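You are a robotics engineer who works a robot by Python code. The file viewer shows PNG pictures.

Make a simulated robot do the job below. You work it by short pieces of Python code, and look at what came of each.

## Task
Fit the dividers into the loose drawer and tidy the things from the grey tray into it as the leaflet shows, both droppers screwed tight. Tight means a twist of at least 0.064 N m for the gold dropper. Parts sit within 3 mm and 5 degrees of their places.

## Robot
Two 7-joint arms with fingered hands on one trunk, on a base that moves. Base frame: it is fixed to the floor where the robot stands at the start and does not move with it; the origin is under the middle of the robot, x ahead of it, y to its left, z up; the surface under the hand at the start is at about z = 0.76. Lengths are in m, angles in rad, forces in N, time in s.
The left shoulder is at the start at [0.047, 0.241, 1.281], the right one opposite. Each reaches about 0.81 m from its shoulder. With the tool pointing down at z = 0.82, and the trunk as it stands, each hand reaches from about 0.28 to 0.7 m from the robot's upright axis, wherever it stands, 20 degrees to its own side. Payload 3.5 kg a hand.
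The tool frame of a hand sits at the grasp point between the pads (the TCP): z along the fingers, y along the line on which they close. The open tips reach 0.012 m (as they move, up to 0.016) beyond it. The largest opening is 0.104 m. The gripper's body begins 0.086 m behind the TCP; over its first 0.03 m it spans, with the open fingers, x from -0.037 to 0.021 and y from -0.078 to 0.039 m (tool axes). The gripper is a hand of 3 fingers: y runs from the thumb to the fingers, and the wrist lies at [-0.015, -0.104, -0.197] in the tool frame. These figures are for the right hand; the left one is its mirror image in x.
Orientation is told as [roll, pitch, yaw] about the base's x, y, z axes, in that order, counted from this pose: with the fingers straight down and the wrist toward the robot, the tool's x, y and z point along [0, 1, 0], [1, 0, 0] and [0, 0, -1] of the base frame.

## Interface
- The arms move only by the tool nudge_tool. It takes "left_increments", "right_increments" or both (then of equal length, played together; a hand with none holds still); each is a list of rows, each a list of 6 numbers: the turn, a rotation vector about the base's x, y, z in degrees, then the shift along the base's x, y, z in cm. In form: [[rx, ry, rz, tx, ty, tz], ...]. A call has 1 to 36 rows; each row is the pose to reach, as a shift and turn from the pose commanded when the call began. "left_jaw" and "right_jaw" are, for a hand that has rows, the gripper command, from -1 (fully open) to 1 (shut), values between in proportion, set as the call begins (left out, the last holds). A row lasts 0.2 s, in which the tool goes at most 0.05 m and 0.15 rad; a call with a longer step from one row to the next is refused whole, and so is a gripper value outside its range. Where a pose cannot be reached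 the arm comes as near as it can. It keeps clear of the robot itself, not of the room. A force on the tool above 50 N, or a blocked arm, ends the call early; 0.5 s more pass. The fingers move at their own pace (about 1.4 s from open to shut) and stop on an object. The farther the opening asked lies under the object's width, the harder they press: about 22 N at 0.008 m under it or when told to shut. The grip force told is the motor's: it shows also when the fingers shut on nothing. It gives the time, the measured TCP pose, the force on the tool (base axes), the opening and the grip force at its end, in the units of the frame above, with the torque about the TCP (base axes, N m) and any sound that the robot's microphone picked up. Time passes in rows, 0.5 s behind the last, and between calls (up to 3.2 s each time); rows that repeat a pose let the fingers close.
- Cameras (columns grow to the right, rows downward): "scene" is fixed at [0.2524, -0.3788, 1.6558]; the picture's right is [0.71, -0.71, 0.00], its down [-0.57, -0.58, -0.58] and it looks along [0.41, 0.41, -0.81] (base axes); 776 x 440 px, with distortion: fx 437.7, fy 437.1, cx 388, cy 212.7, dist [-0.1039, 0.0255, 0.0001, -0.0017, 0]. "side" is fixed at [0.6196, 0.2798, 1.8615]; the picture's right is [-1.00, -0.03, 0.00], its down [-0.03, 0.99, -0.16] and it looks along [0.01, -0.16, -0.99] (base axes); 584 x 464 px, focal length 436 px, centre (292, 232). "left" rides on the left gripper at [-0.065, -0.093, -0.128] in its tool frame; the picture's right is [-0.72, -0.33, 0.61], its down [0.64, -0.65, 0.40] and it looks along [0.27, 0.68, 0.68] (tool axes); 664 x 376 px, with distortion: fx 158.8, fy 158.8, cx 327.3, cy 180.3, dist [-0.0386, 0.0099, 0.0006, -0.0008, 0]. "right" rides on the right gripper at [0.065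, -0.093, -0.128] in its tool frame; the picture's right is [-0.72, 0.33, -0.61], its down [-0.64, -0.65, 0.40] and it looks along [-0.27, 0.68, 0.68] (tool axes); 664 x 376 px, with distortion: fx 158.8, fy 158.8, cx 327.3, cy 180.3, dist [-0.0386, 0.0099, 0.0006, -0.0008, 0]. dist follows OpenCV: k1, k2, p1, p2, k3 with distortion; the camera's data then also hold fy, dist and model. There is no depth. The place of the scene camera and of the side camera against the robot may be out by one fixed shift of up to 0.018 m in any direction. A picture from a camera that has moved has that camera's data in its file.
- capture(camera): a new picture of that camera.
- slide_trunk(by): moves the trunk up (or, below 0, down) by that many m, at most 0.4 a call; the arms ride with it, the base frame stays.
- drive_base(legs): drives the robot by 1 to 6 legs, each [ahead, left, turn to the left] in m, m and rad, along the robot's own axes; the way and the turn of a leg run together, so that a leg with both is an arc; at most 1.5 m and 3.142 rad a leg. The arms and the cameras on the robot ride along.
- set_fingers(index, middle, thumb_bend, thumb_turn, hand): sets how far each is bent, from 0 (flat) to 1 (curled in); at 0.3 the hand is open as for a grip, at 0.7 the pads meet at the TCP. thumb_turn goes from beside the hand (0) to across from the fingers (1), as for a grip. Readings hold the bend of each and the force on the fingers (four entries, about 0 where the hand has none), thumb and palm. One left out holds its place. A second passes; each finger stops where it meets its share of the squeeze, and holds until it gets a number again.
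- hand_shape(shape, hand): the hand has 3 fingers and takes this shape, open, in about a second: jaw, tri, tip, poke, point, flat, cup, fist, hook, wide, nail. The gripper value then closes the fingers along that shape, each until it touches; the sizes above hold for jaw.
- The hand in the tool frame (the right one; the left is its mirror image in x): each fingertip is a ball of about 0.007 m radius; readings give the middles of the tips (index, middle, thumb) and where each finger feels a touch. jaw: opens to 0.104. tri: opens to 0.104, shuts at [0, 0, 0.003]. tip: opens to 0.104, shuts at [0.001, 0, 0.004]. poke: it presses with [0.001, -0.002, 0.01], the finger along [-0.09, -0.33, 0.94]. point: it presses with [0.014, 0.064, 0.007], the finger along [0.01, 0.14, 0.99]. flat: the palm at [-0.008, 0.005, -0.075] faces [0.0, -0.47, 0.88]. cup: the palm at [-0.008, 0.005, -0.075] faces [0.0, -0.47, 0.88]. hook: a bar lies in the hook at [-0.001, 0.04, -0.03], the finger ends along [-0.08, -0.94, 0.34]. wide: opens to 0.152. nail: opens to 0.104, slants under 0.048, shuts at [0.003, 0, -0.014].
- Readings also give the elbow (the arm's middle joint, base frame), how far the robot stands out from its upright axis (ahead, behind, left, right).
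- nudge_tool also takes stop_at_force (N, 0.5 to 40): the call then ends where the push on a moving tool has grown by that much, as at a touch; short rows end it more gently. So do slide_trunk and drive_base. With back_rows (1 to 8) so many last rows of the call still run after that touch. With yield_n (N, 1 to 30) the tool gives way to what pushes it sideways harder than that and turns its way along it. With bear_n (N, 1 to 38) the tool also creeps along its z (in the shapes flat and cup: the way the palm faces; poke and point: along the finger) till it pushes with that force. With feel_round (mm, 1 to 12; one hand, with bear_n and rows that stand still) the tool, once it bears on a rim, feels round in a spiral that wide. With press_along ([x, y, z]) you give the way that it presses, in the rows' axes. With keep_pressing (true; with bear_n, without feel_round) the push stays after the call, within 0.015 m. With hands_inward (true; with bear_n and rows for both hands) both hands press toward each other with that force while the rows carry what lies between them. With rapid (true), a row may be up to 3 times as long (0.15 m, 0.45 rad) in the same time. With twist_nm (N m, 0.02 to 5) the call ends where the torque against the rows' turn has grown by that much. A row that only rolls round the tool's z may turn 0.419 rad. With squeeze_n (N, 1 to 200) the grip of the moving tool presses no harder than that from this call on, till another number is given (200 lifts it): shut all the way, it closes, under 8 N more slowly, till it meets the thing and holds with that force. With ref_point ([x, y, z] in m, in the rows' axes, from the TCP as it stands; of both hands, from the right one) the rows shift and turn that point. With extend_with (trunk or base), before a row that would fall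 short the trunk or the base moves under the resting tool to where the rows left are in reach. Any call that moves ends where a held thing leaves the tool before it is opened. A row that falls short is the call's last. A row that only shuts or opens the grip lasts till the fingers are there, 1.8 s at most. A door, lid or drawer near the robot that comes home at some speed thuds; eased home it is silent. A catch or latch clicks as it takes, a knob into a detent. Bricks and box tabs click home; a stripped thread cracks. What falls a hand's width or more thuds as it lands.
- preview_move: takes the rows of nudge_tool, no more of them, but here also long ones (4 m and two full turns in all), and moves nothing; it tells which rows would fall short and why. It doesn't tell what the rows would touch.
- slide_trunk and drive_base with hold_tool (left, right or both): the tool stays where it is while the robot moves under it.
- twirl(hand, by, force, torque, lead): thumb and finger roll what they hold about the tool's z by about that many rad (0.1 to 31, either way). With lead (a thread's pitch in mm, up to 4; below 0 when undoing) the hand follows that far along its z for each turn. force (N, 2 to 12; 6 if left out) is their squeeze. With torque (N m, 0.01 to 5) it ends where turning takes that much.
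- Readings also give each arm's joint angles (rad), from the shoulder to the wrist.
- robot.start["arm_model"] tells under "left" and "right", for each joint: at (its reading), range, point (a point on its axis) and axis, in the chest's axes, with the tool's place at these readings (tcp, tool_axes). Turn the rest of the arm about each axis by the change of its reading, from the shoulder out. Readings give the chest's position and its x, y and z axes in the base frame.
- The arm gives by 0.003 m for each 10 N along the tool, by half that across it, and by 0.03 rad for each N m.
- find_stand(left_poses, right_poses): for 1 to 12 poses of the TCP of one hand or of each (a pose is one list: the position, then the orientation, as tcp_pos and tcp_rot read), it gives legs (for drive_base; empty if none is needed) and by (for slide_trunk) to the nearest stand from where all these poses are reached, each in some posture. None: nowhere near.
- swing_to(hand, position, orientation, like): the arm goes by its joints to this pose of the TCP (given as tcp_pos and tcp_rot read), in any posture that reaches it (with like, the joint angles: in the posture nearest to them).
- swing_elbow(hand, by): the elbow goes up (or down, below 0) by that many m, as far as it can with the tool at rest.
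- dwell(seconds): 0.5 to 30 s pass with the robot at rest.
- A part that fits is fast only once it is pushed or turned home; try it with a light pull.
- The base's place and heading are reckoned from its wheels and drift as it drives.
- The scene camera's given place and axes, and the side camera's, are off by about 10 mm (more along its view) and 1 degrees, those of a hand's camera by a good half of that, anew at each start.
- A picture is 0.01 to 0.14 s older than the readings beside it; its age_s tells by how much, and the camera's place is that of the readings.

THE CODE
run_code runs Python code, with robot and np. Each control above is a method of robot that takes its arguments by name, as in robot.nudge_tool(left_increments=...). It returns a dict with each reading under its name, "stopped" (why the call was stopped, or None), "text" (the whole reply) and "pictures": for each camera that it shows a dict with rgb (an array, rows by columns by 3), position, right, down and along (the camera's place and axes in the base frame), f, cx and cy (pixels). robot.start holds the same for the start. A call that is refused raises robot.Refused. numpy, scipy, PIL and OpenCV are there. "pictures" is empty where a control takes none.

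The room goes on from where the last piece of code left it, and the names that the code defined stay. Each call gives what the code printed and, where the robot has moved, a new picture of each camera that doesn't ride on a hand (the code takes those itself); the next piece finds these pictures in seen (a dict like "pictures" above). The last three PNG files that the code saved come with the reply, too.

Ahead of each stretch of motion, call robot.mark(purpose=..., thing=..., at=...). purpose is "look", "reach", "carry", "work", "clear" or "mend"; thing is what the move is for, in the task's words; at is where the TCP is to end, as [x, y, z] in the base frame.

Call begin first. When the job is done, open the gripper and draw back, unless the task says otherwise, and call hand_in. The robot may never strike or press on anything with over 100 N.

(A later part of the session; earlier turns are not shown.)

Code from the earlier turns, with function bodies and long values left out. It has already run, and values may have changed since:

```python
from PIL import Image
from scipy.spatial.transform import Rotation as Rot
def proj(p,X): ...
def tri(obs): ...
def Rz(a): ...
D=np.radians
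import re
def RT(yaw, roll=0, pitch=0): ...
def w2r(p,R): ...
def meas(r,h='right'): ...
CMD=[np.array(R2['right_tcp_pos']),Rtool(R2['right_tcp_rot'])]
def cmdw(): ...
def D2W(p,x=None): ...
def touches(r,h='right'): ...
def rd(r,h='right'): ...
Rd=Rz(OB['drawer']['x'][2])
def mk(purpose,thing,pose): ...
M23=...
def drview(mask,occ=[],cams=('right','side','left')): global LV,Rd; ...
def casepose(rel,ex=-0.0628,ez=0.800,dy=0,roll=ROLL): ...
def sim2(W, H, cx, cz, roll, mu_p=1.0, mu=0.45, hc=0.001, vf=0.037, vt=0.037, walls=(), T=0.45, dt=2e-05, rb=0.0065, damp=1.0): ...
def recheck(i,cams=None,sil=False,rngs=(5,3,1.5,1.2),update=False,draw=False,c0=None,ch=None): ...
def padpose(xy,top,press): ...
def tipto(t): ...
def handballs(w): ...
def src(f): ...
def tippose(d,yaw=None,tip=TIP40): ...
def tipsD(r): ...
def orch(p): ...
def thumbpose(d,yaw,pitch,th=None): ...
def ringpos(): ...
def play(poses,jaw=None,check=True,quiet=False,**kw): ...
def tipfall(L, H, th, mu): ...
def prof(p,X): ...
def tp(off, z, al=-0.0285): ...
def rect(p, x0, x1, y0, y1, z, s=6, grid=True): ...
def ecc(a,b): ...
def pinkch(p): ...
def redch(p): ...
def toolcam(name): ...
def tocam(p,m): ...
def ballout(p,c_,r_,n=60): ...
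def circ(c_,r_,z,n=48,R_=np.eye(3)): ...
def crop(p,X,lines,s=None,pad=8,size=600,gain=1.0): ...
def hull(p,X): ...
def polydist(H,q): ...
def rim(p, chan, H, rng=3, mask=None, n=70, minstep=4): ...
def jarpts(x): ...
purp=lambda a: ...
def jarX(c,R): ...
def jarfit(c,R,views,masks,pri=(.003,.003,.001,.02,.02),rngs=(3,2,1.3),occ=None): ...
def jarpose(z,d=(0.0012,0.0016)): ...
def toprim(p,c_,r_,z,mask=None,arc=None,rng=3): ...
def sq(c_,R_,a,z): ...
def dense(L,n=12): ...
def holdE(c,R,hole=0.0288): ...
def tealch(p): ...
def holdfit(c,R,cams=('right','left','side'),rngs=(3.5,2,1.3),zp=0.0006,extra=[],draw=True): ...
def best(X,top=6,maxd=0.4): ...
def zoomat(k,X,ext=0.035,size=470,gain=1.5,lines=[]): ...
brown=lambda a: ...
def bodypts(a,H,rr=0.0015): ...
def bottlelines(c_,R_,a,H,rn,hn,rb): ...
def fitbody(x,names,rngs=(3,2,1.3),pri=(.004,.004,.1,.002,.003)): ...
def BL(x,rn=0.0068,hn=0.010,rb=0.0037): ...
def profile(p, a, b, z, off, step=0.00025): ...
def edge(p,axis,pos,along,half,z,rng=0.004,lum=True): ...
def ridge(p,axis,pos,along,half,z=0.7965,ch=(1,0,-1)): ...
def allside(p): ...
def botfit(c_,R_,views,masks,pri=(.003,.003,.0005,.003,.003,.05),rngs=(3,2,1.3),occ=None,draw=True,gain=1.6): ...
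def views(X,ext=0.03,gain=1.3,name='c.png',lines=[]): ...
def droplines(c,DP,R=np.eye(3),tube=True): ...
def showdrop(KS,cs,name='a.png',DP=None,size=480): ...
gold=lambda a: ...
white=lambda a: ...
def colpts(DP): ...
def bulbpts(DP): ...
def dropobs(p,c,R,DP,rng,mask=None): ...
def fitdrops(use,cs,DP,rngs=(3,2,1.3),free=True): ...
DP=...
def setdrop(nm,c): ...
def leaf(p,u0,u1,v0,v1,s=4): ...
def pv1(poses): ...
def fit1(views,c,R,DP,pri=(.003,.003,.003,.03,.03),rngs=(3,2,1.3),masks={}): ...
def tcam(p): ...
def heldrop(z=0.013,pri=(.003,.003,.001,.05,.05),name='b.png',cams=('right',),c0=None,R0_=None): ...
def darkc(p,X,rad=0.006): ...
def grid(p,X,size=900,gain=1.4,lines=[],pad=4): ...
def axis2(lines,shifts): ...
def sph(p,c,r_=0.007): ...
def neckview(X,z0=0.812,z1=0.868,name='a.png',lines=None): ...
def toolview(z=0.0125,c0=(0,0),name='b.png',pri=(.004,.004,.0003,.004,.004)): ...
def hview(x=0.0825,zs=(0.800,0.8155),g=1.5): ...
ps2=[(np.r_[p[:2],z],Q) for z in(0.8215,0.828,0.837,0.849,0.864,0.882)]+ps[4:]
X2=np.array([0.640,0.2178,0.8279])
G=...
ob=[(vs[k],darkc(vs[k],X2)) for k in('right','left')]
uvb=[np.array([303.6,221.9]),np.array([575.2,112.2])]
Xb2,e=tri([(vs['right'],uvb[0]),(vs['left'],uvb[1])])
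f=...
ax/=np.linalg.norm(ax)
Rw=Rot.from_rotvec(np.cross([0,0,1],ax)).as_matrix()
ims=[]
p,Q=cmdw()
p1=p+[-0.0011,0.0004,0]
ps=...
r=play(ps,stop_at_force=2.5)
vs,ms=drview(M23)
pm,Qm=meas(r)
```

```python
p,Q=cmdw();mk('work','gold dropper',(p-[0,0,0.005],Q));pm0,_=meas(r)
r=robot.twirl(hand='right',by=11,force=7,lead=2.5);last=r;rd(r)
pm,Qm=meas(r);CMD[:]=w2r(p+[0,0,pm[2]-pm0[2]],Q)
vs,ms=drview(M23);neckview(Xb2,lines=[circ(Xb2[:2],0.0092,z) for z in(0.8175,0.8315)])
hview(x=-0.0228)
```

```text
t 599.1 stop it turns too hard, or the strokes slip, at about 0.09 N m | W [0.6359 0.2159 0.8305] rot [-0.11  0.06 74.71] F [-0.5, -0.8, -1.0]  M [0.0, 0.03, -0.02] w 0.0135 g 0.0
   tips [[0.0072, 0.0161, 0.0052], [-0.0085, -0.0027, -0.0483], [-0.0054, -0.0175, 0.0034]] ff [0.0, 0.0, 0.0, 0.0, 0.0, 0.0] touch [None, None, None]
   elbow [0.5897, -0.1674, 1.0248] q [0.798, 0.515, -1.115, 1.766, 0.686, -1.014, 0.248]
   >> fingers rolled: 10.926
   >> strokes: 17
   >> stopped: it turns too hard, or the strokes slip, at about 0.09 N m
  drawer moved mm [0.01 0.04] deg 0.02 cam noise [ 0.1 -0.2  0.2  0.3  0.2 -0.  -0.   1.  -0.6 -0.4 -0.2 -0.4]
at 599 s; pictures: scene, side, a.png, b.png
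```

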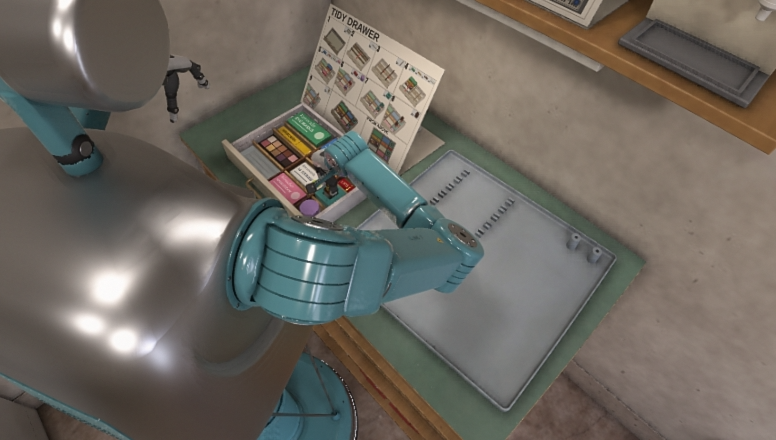

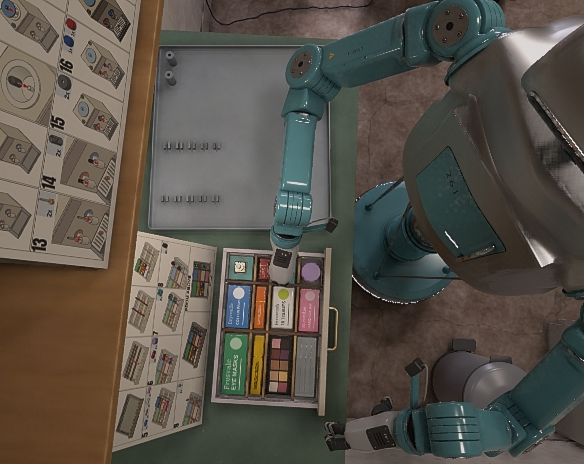

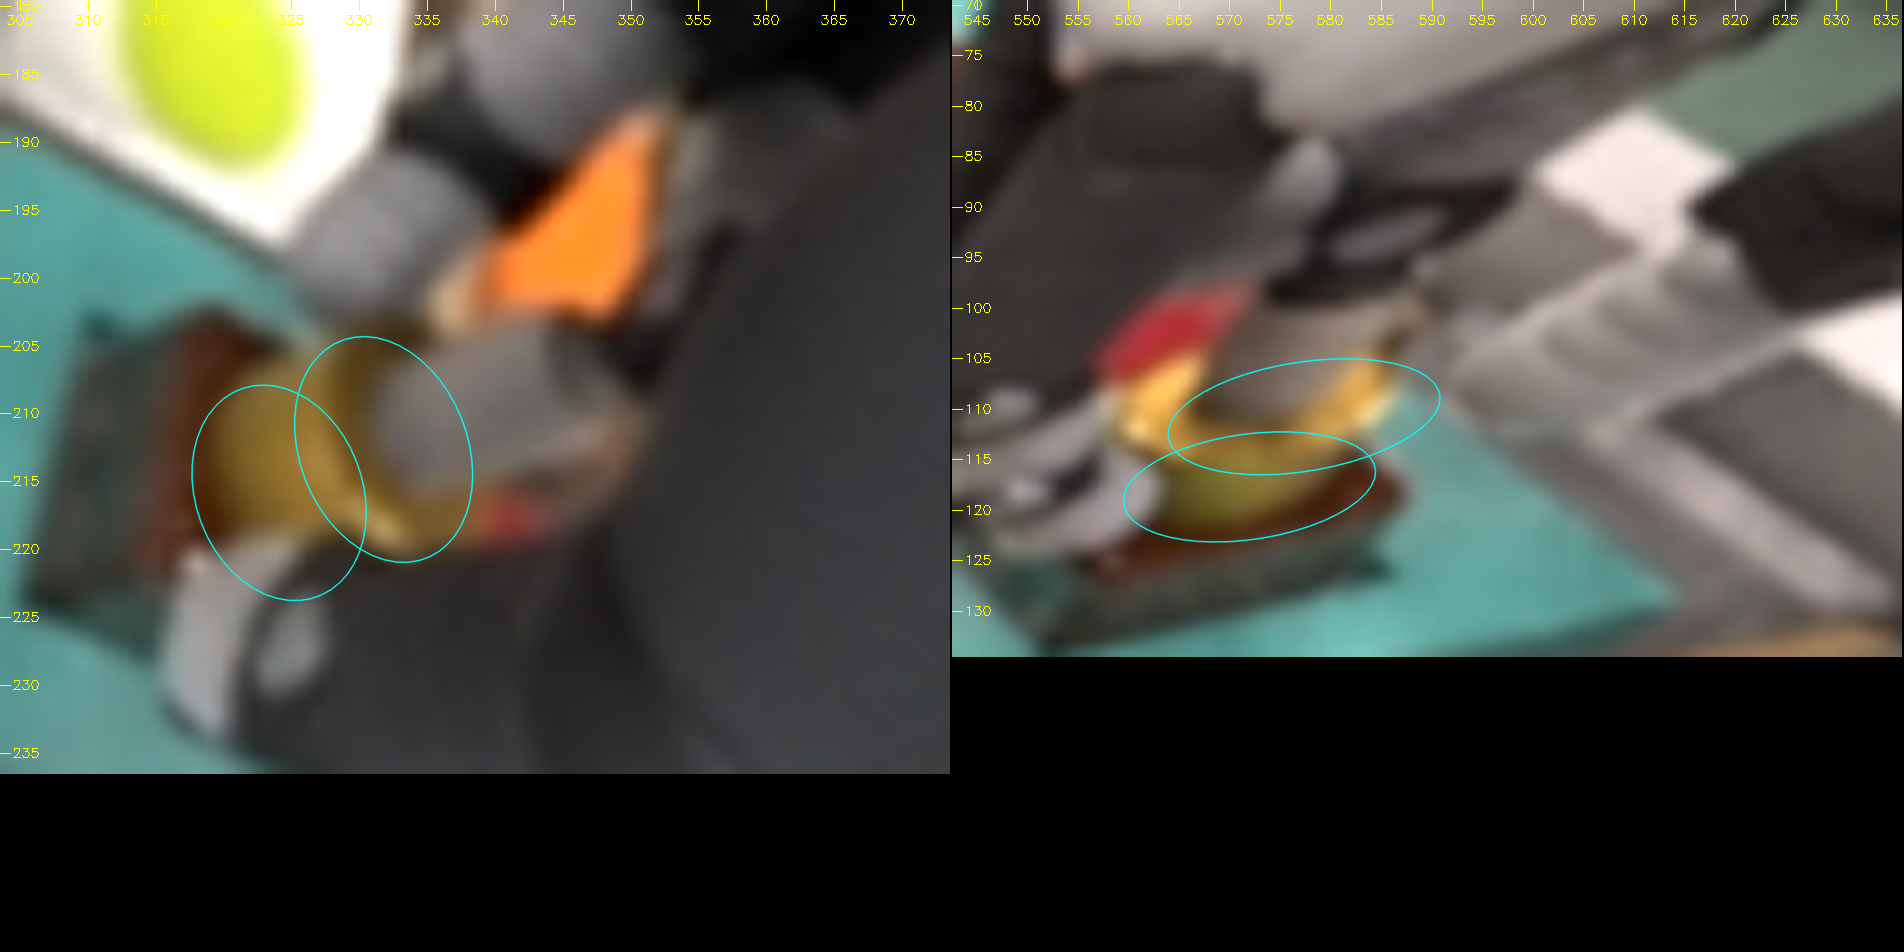

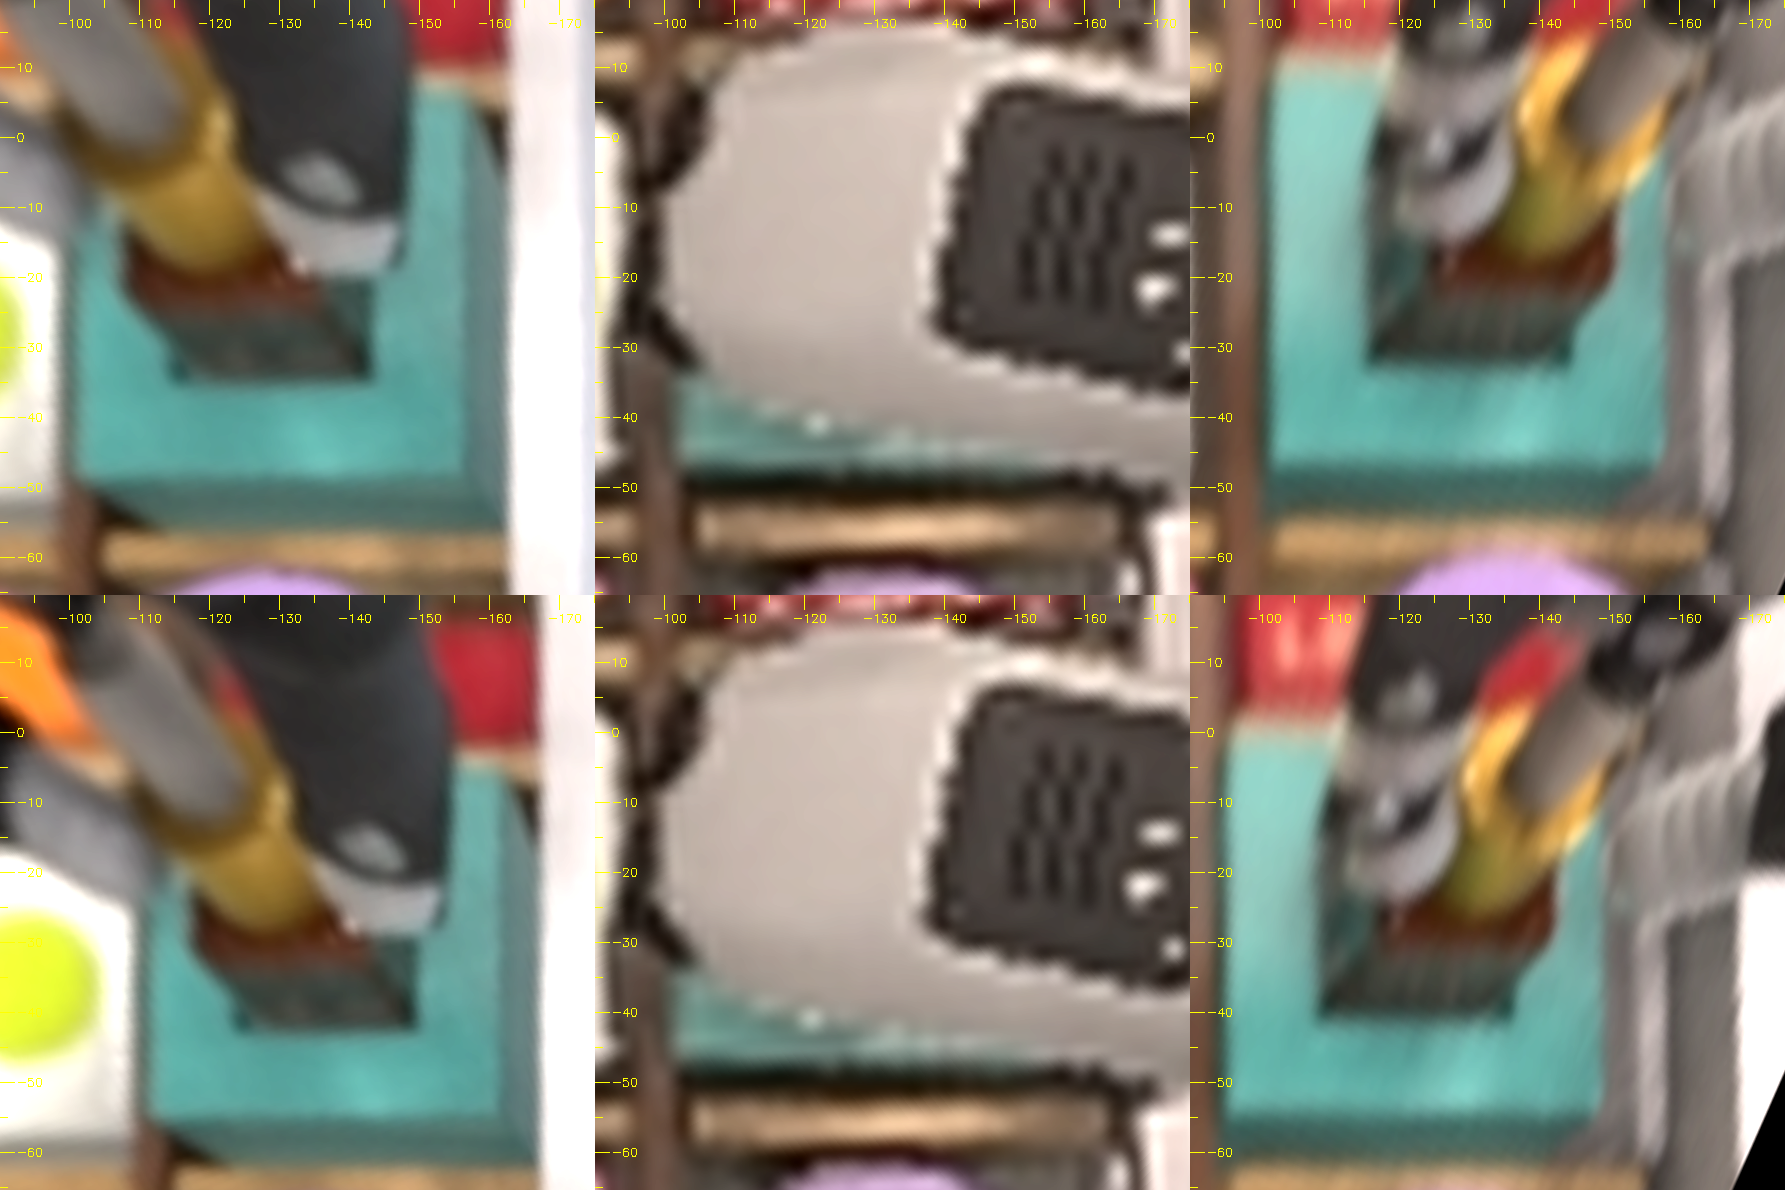

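```python
ct=toolview(0.0125,c0=(-0.002,0.002))
c2_,R2h=holdfit(D2W([-0.020,-0.1293,0.785]),Rd,cams=('right','left'))
p,Q=cmdw();print(p,pm,Qm.T@(np.r_[c2_[:2],0.818]-pm))
goal=(p+Q@[ct[0]-0.0003,ct[1]-0.0005,0.0008],Q)
r=play([(p+(goal[0]-p)*0.3,Q),goal],jaw=0.028)
vs,ms=drview(M23);pm,Qm=meas(r);ct=toolview(pm[2]-0.8178)
neckview(c2_,lines=[circ(c2_[:2],0.0092,z) for z in(0.8175,0.8315)])
```

```text
dropper [-3.6  3.3 12.4] axis [-0.001 -0.001 -1.   ] {'rc': (12, 0.31), 'rb': (13, 0.48)}
  holder {'right': (19, 0.27), 'left': (26, 0.14)}  in drawer: c mm [ -19.8 -129.2  785.4] tilt x,y / yaw [0.   0.   0.17] 
[0.6379 0.2166 0.8305] [0.6359 0.2159 0.8305] [-0.005   0.0054  0.0125]
t 600.0 stop None | W [0.6421 0.2172 0.8305] rot [-0.11  0.06 74.71] F [0.3, 0.6, 0.9]  M [-0.02, 0.0, -0.01] w 0.0281 g 0.0
   tips [[0.0006, 0.0209, 0.0045], [-0.0094, -0.0033, -0.0474], [-0.0006, -0.0216, 0.0035]] ff [0.0, 0.0, 0.0, 0.0, 0.0, 0.1] touch [None, None, None]
   elbow [0.5897, -0.1639, 1.0271] q [0.805, 0.511, -1.114, 1.744, 0.7, -1.005, 0.234]
   rows 2 err mm [-0.3 -1.2  0.8] deg [-0.09 -0.1  -0.29]
  drawer moved mm [ 0.01 -0.03] deg -0.0 cam noise [-0.2  0.1  0.7  0.  -0.  -0.4  0.3  0.8 -0.4 -0.3  0.1 -0.6]
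  dropper [ 1.7  0.4 12.7] axis [-0.001 -0.001 -1.   ] {'rc': (15, 0.38), 'rb': (18, 0.15)}
at 600 s; pictures: scene, side, b.png, a.png
```

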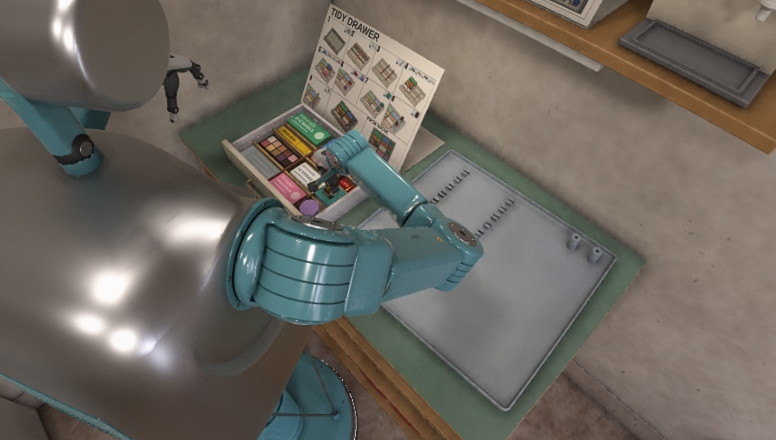

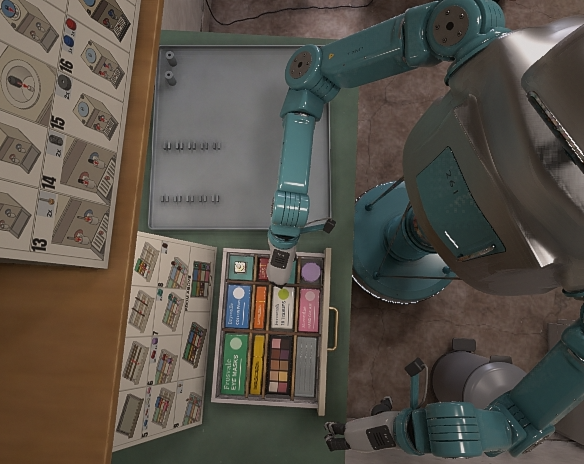

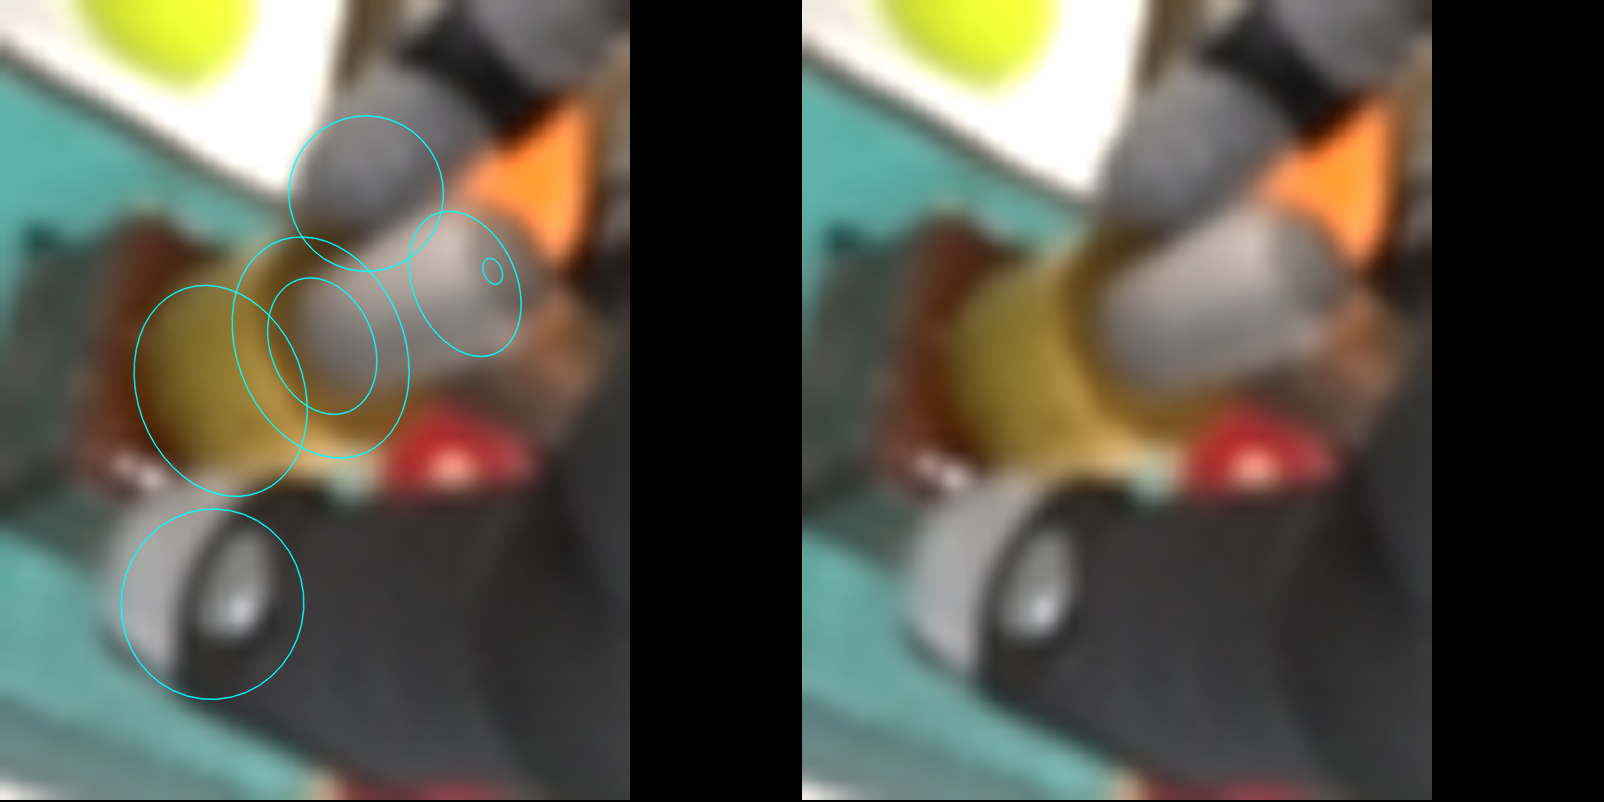

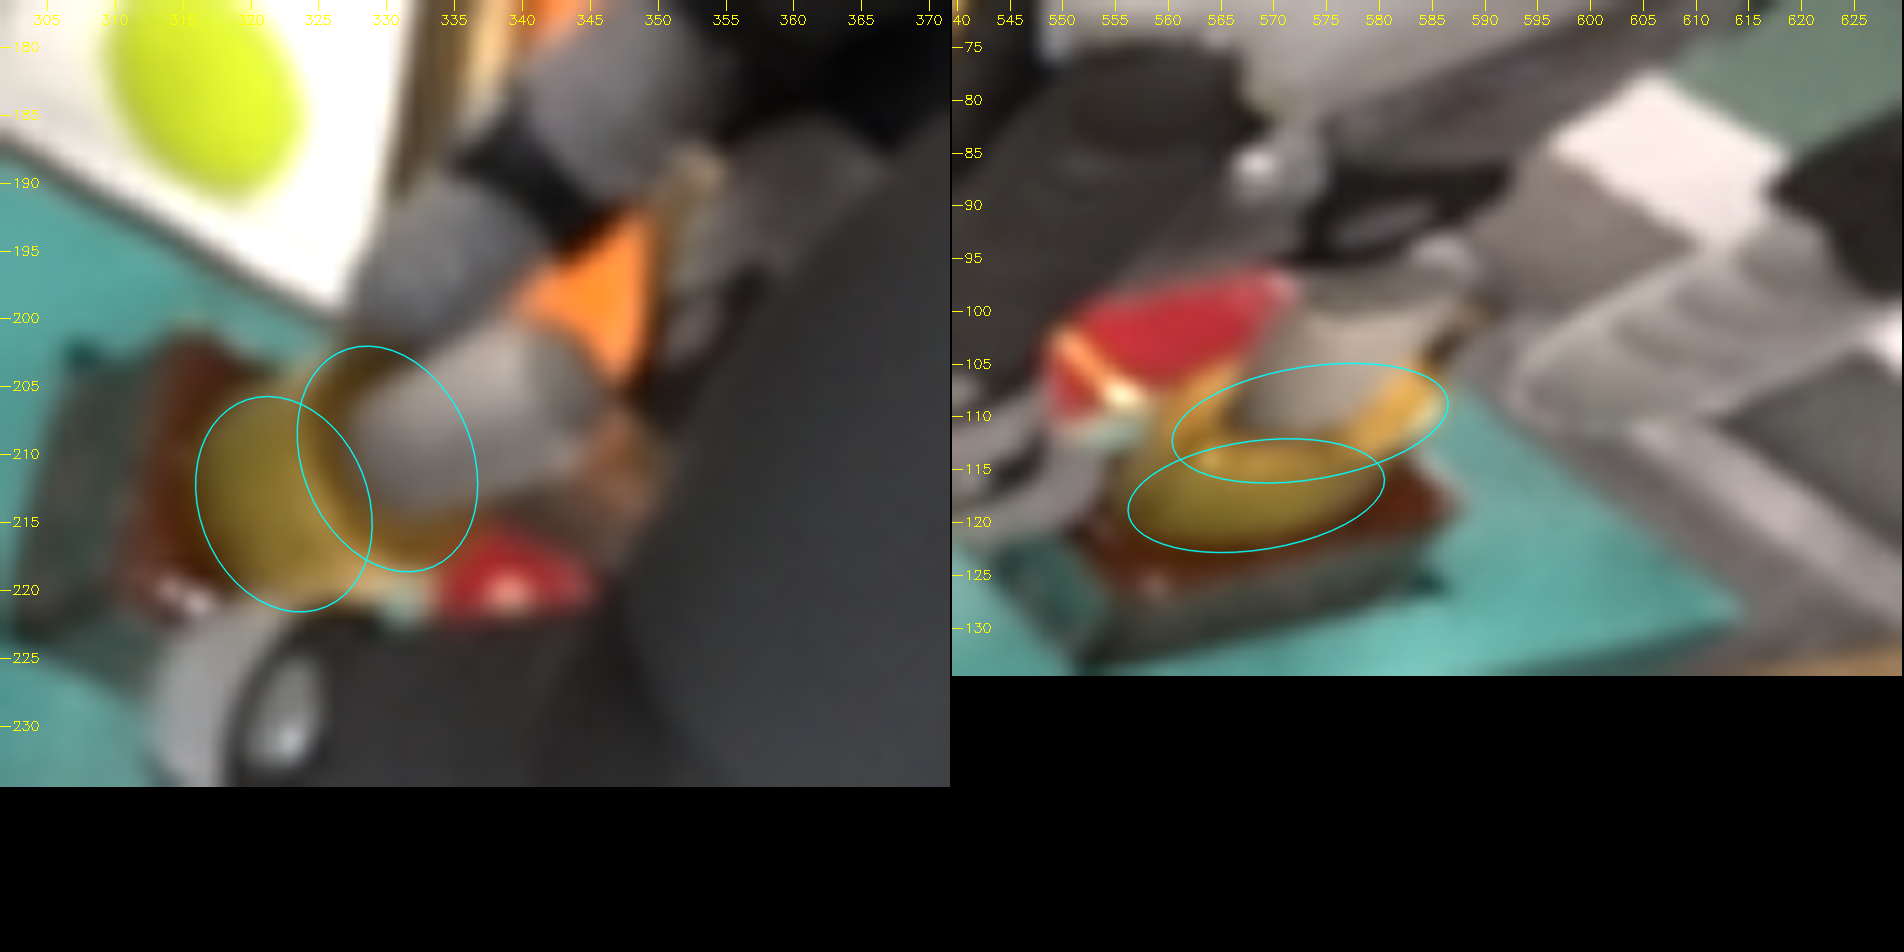

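```python
p,Q=cmdw();g=(p+Q@[0.0003,0.0012,0.0005],Q);mk('work','gold dropper',g)
r=play([g]*4,jaw=0.0,squeeze_n=16)
p,Q=cmdw();sh=Rd@np.array([-0.0028,-0.0029,0])
ps=[(p+sh*min(1,(i+1)/4),RT(75-1.8*(i+1))) for i in range(26)]
r=play(ps,twist_nm=0.075)
Ms=[r['right_moment'][2]]
for i in range(2):
    q=robot.dwell(seconds=0.5);Ms.append(q['right_moment'][2]);print(q['right_moment'],q['right_mean force'],q['stopped'],[l for l in q['text'].split('\n') if 'sound' in l])
print(Ms,np.mean(Ms));last=q
vs,ms=drview(M23);pm,Qm=meas(r)
neckview(c2_,lines=[],name='c.png');hview(x=-0.0228)
c2_,R2h=holdfit(D2W([-0.0228,-0.1318,0.785]),Rz(D(-5.5))@Rd,cams=('right','left'),rngs=(4,2.5,1.5))
```

```text
t 601.3 stop None | W [0.6415 0.2182 0.8287] rot [-0.11  0.06 74.71] F [-0.5, 0.3, -0.3] [-0.26, -0.12, 0.33] M [0.01, -0.01, 0.02] w 0.0155 g 16.2
   tips [[0.0005, 0.012, 0.0046], [-0.0094, -0.0046, -0.0498], [0.0, -0.0147, 0.0019]] ff [13.9, 0.0, 0.0, 0.1, 13.9, 0.0] touch [[0.0007, 0.0072, 0.0028], None, [0.0005, -0.0111, 0.0015]]
   elbow [0.5889, -0.1594, 1.0276] q [0.805, 0.506, -1.115, 1.738, 0.696, -1.004, 0.234]
   rows 4 err mm [-0.9 -1.4 -0.5] deg [-0.09 -0.1  -0.29]
t 606.6 stop stopped in row 16 (right hand): the torque grew by the amount asked; the commanded pose is now the measured one | W [0.6382 0.2162 0.8286] rot [-0.11 -0.29 48.24] F [1.8, 1.6, 0.2]  M [0.02, 0.0, 0.09] w 0.0136 g 16.2
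   tips [[0.0003, 0.0118, 0.0043], [-0.0097, -0.0031, -0.0587], [0.0003, -0.0144, 0.0022]] ff [16.2, 0.1, 0.0, 0.0, 14.4, 0.0] touch [[-0.0002, 0.0079, 0.004], None, [0.0004, -0.0104, 0.0014]]
   elbow [0.5541, -0.1494, 0.9979] q [0.661, 0.407, -1.035, 1.834, 0.262, -1.262, 0.735]
   >> stopped in row 16 (right hand): the torque grew by the amount asked; the commanded pose is now the measured one
   rows 26 err mm [-1.3 -0.5 -0.6] deg [ 0.09 -0.3  20.03]
[0.02, -0.05, 0.05] [0.81, 1.84, -0.05] None []
[0.07, -0.01, 0.07] [0.94, 2.08, -0.11] None []
[0.09, 0.05, 0.07] 0.07
  drawer moved mm [0.02 0.01] deg 0.01 cam noise [ 0.2  0.2  1.  -0.1  0.8 -0.2  0.   0.9 -0.6 -0.4 -0.1 -0.4]
  holder {'right': (20, 0.22), 'left': (26, 0.42)}  in drawer: c mm [ -23.4 -132.4  786.1] tilt x,y / yaw [ 0.    0.   -7.43]
at 608 s; pictures: scene, side, c.png, b.png, a.png
```

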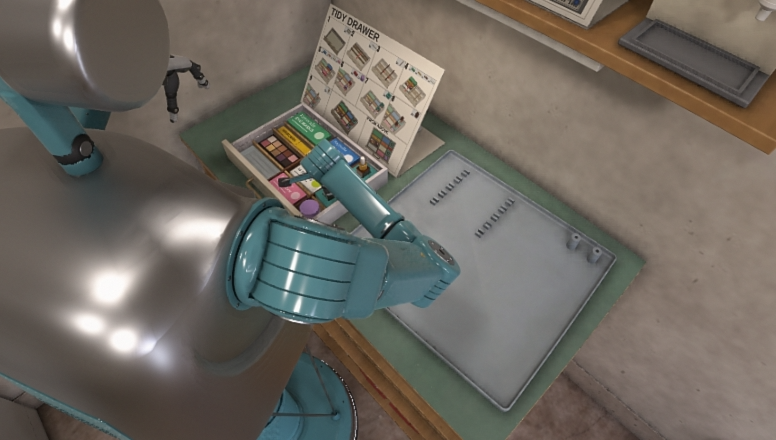

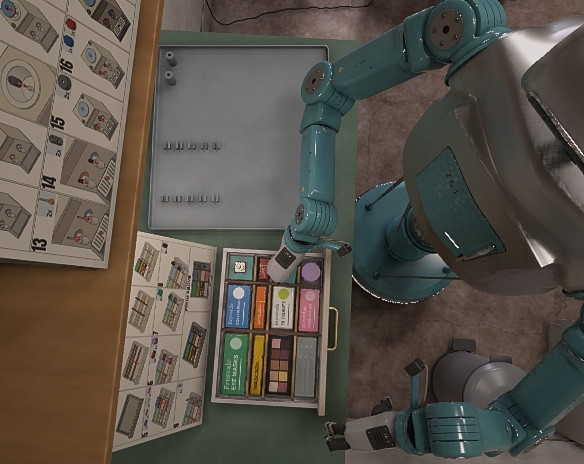

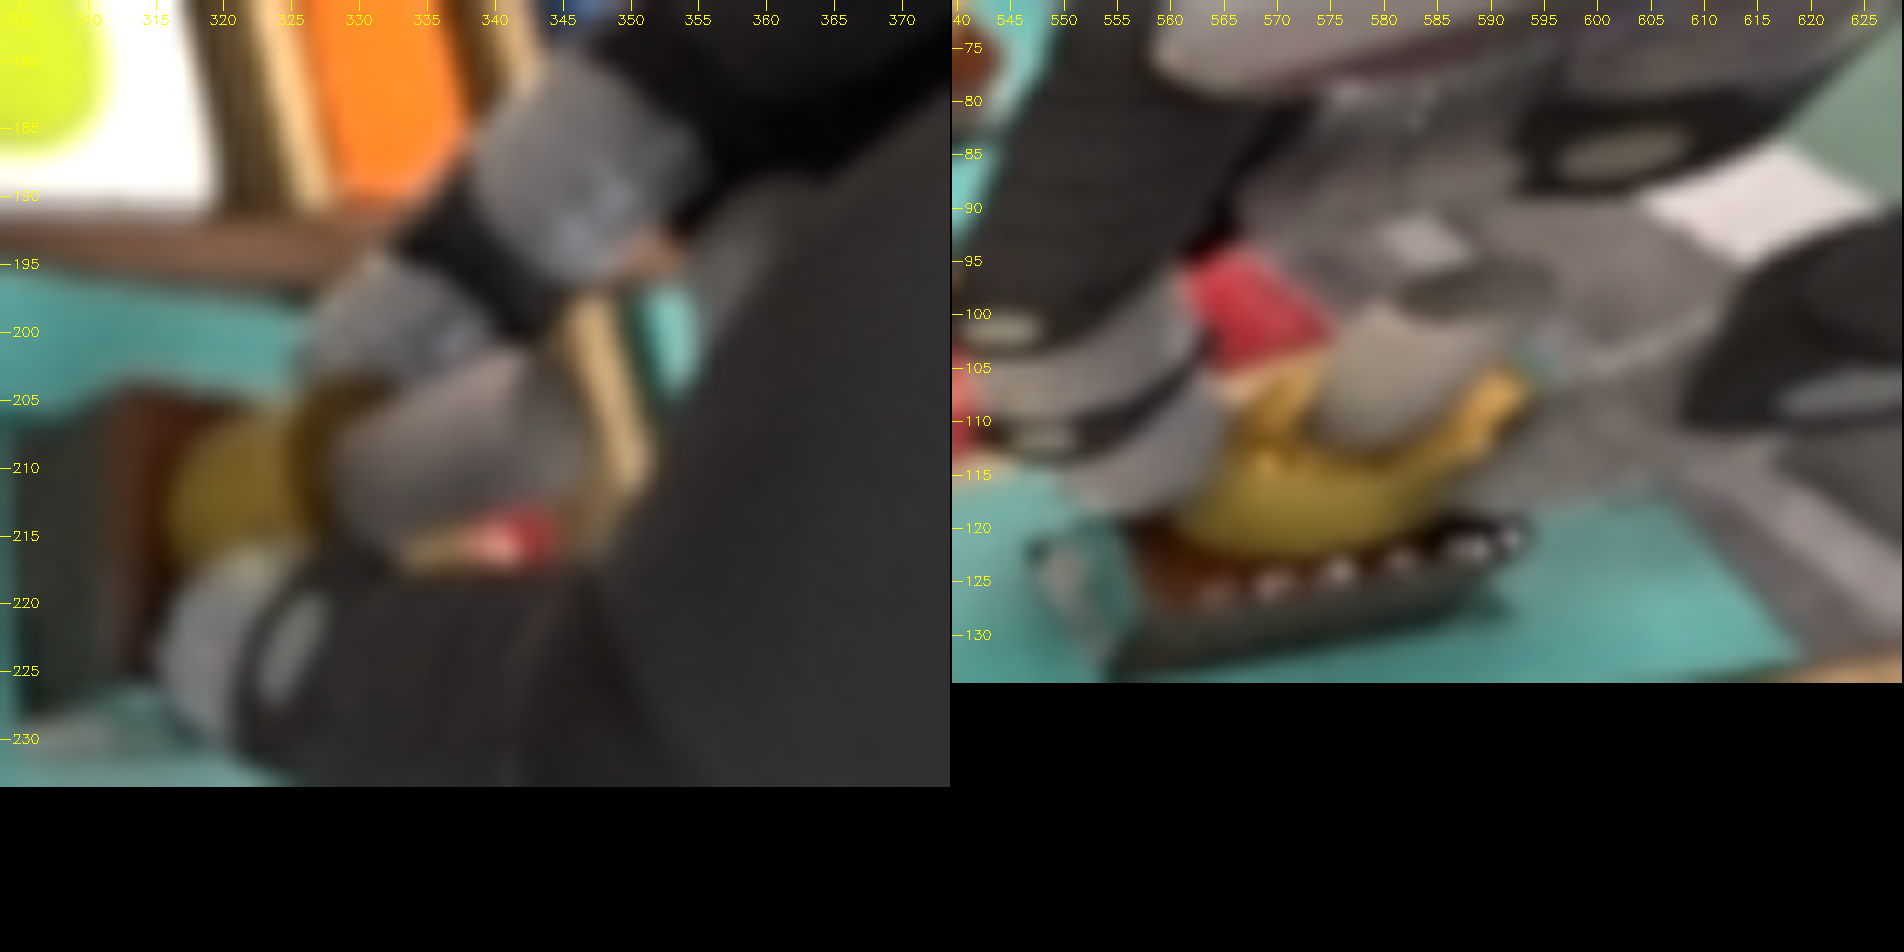

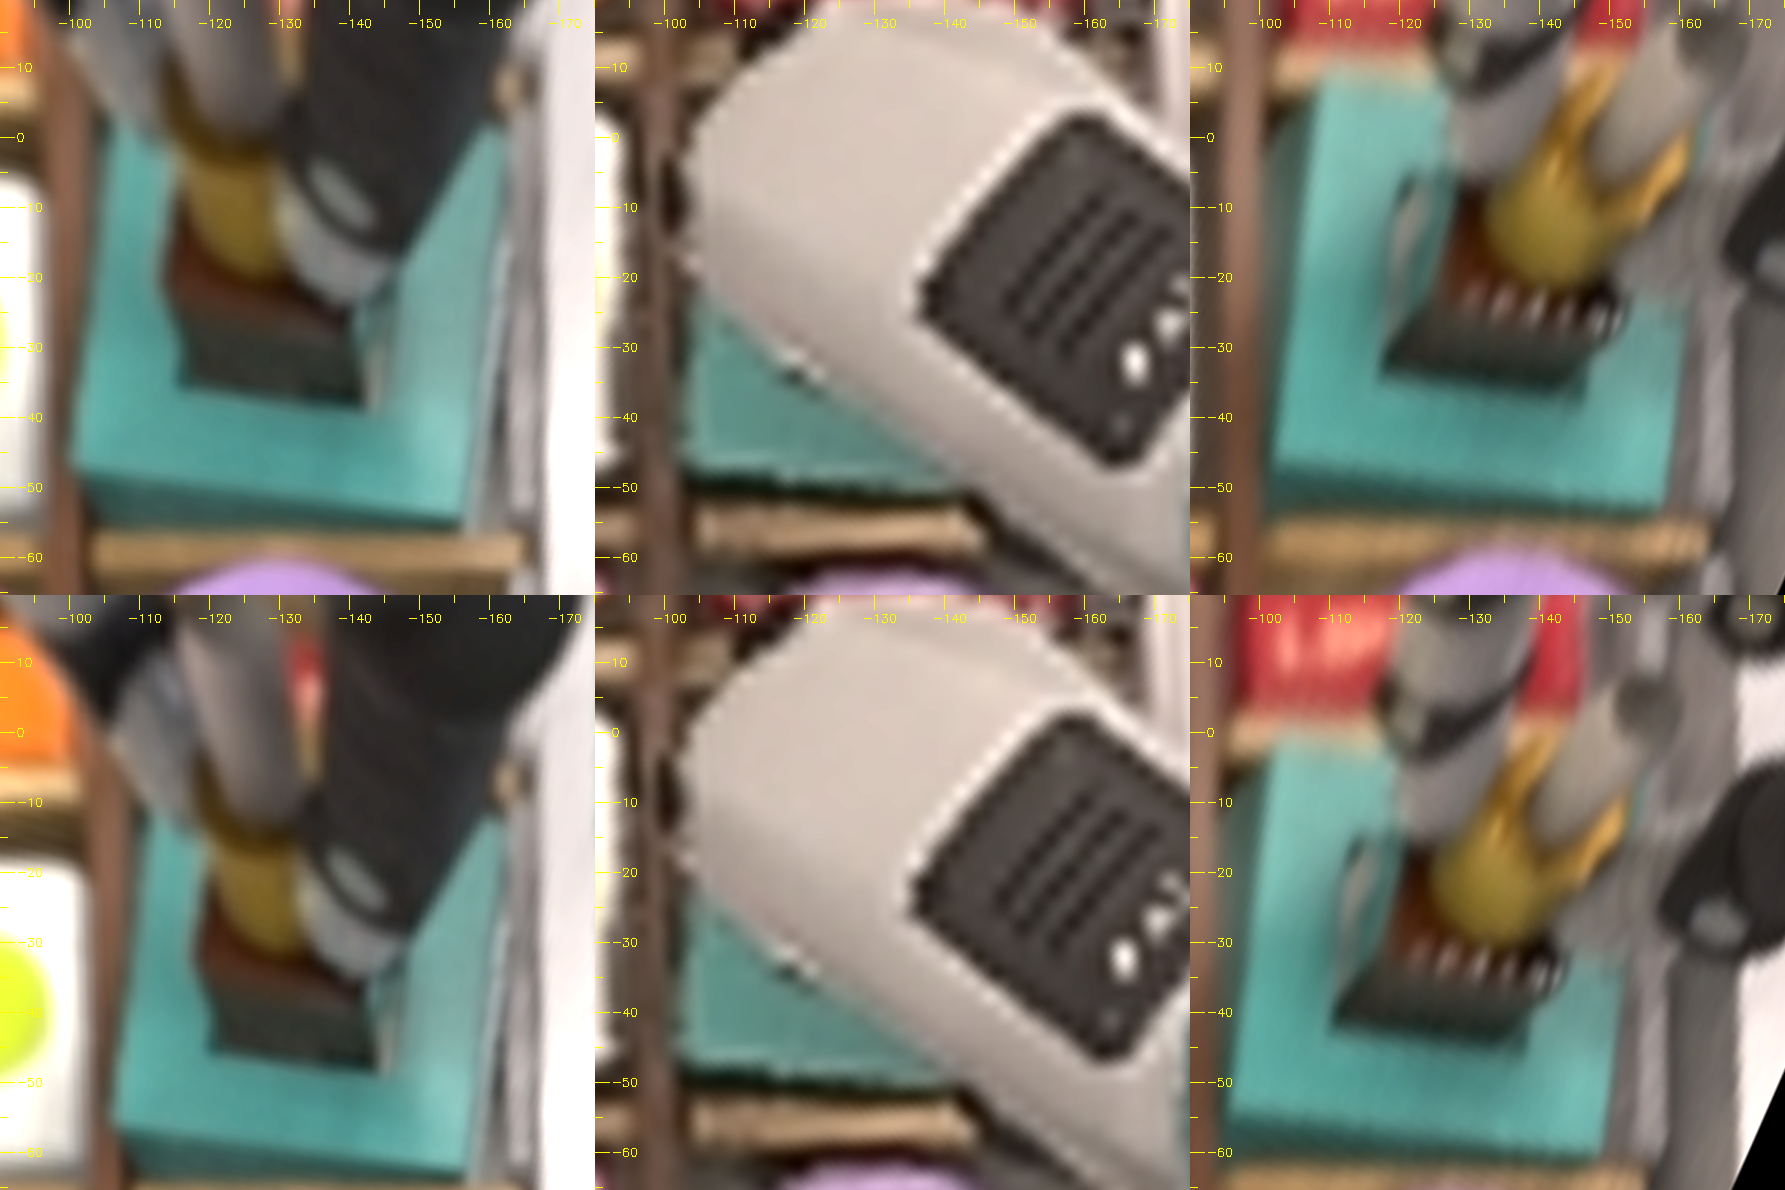

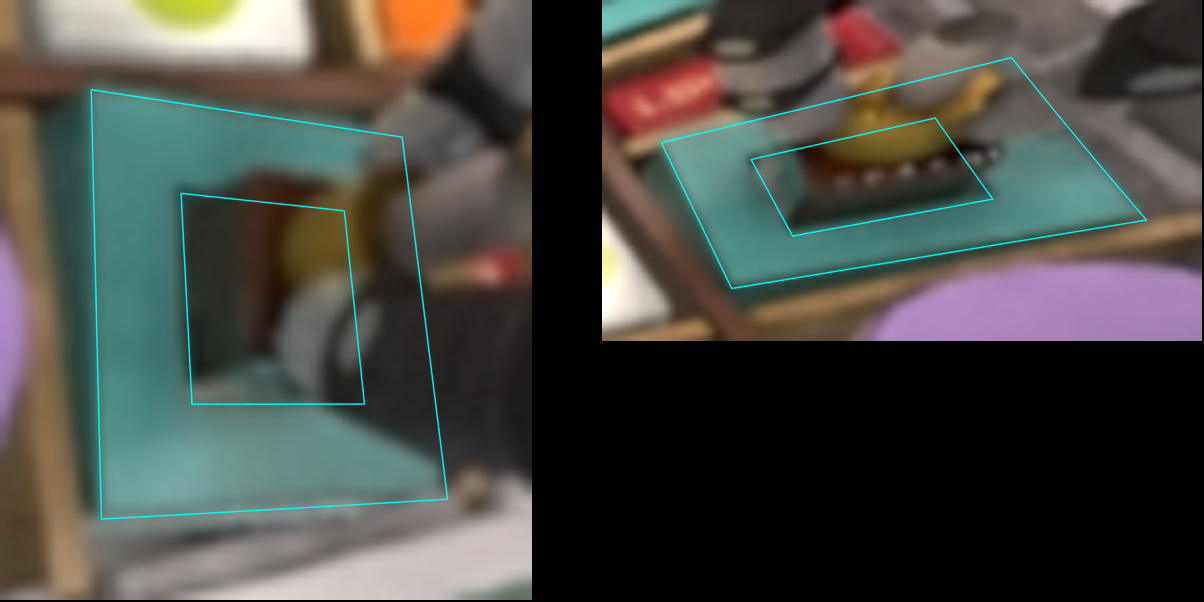

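```python
p,Q=cmdw();sh=np.array([0.0003,0.0006,0])
ps=[(p+sh*min(1,(i+1)/2),Rz(D(-1.0*(i+1)))@Q) for i in range(5)]
r=play(ps,twist_nm=0.045)
Ms=[r['right_moment'][2]]
for i in range(2):
    q=robot.dwell(seconds=0.5);Ms.append(q['right_moment'][2]);print(q['right_moment'],q['right_mean force'],q['right_fingertips'],q['stopped'],[l for l in q['text'].split('\n') if 'sound' in l])
print(Ms,np.mean(Ms));last=q
```

```text
t 609.0 stop None | W [0.6395 0.2173 0.8284] rot [ 0.   -0.34 43.37] F [1.5, 0.1, -0.2]  M [-0.01, -0.03, 0.07] w 0.0139 g 16.5
   tips [[0.0037, 0.0116, 0.004], [-0.0097, -0.0031, -0.0587], [0.0012, -0.0154, 0.0027]] ff [15.8, 0.0, 0.0, 0.0, 15.5, 0.0] touch [[0.0023, 0.008, 0.0035], None, [0.0015, -0.0106, 0.0021]]
   elbow [0.5475, -0.1418, 0.9902] q [0.644, 0.379, -1.025, 1.833, 0.201, -1.312, 0.808]
   rows 5 err mm [ 1.   0.4 -0.2] deg [0.12 0.04 0.13]
[0.03, -0.02, 0.07] [0.99, -0.73, -0.19] [[0.0046, 0.012, 0.0044], [-0.0097, -0.0031, -0.0587], [0.001, -0.0158, 0.0022]] None []
[0.01, -0.01, 0.14] [0.47, -0.61, 0.18] [[0.0011, 0.012, 0.0037], [-0.0097, -0.0031, -0.0587], [0.0006, -0.0162, 0.0043]] None []
[0.07, 0.07, 0.14] 0.09333333333333334
at 610 s; pictures: scene, side
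```

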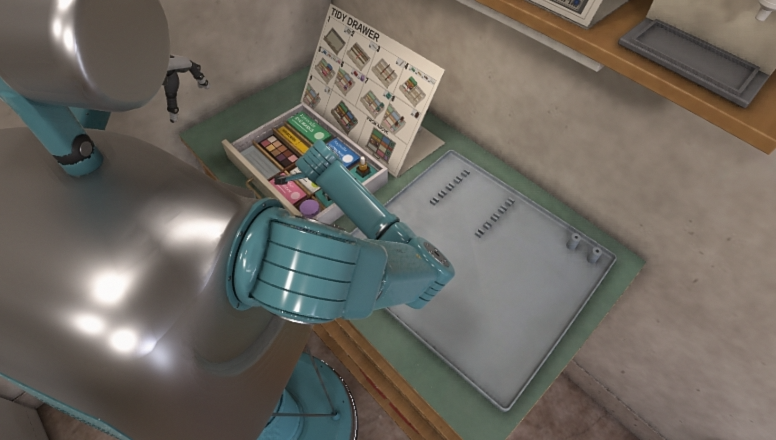

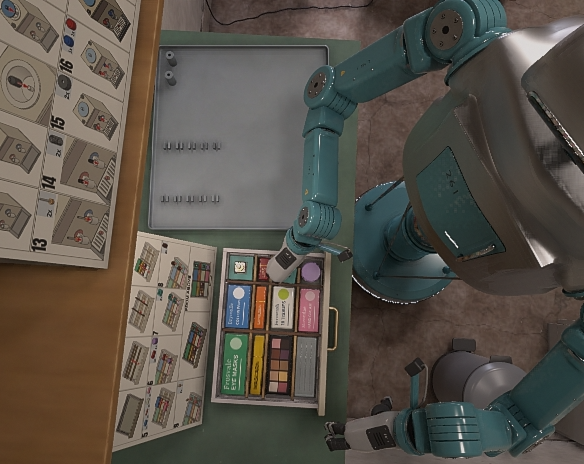

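```python
for i in range(2):
    q=robot.dwell(seconds=0.5);Ms.append(q['right_moment'][2]);print(q['right_moment'],q['right_mean force'],q['right_fingertips'],q['right_finger forces'],touches(q,'right'),q['stopped'],[l for l in q['text'].split('\n') if not re.match(r'(left_|right_|t:|trunk|robot x|stands|chest)',l)])
print(Ms);last=q
vs,ms=drview(M23);neckview(c2_,lines=[],name='c.png')
c2_,R2h=holdfit(c2_,R2h,cams=('right','left'),rngs=(4,2.5,1.5))
```

```text
[0.03, 0.04, 0.09] [0.11, -0.46, -0.27] [[0.0011, 0.012, 0.0037], [-0.0097, -0.0031, -0.0587], [0.0006, -0.0162, 0.0043]] [14.5, 0.1, 0.1, 0.0, 14.6, 0.0] [[0.0012, 0.0077, 0.0042], None, [0.0013, -0.0104, 0.0029]] None []
[0.02, 0.0, 0.1] [-0.09, 0.33, -0.54] [[0.0011, 0.012, 0.0037], [-0.0097, -0.0031, -0.0587], [0.0006, -0.0162, 0.0043]] [14.6, 0.1, 0.1, 0.0, 14.4, 0.0] [[0.0013, 0.0078, 0.0042], None, [0.0009, -0.0109, 0.0022]] None []
[0.07, 0.07, 0.14, 0.09, 0.1]
  drawer moved mm [-0.02  0.08] deg -0.04 cam noise [-0.3 -0.1  1.2  0.2 -0.2  0.2  0.1  1.  -0.7 -0.4 -0.1 -0.4]
  holder {'right': (20, 0.41), 'left': (27, 0.42)}  in drawer: c mm [ -24.  -132.2  786. ] tilt x,y / yaw [ 0.   0.  -7.1]
at 611 s; pictures: scene, side, c.png, a.png
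```

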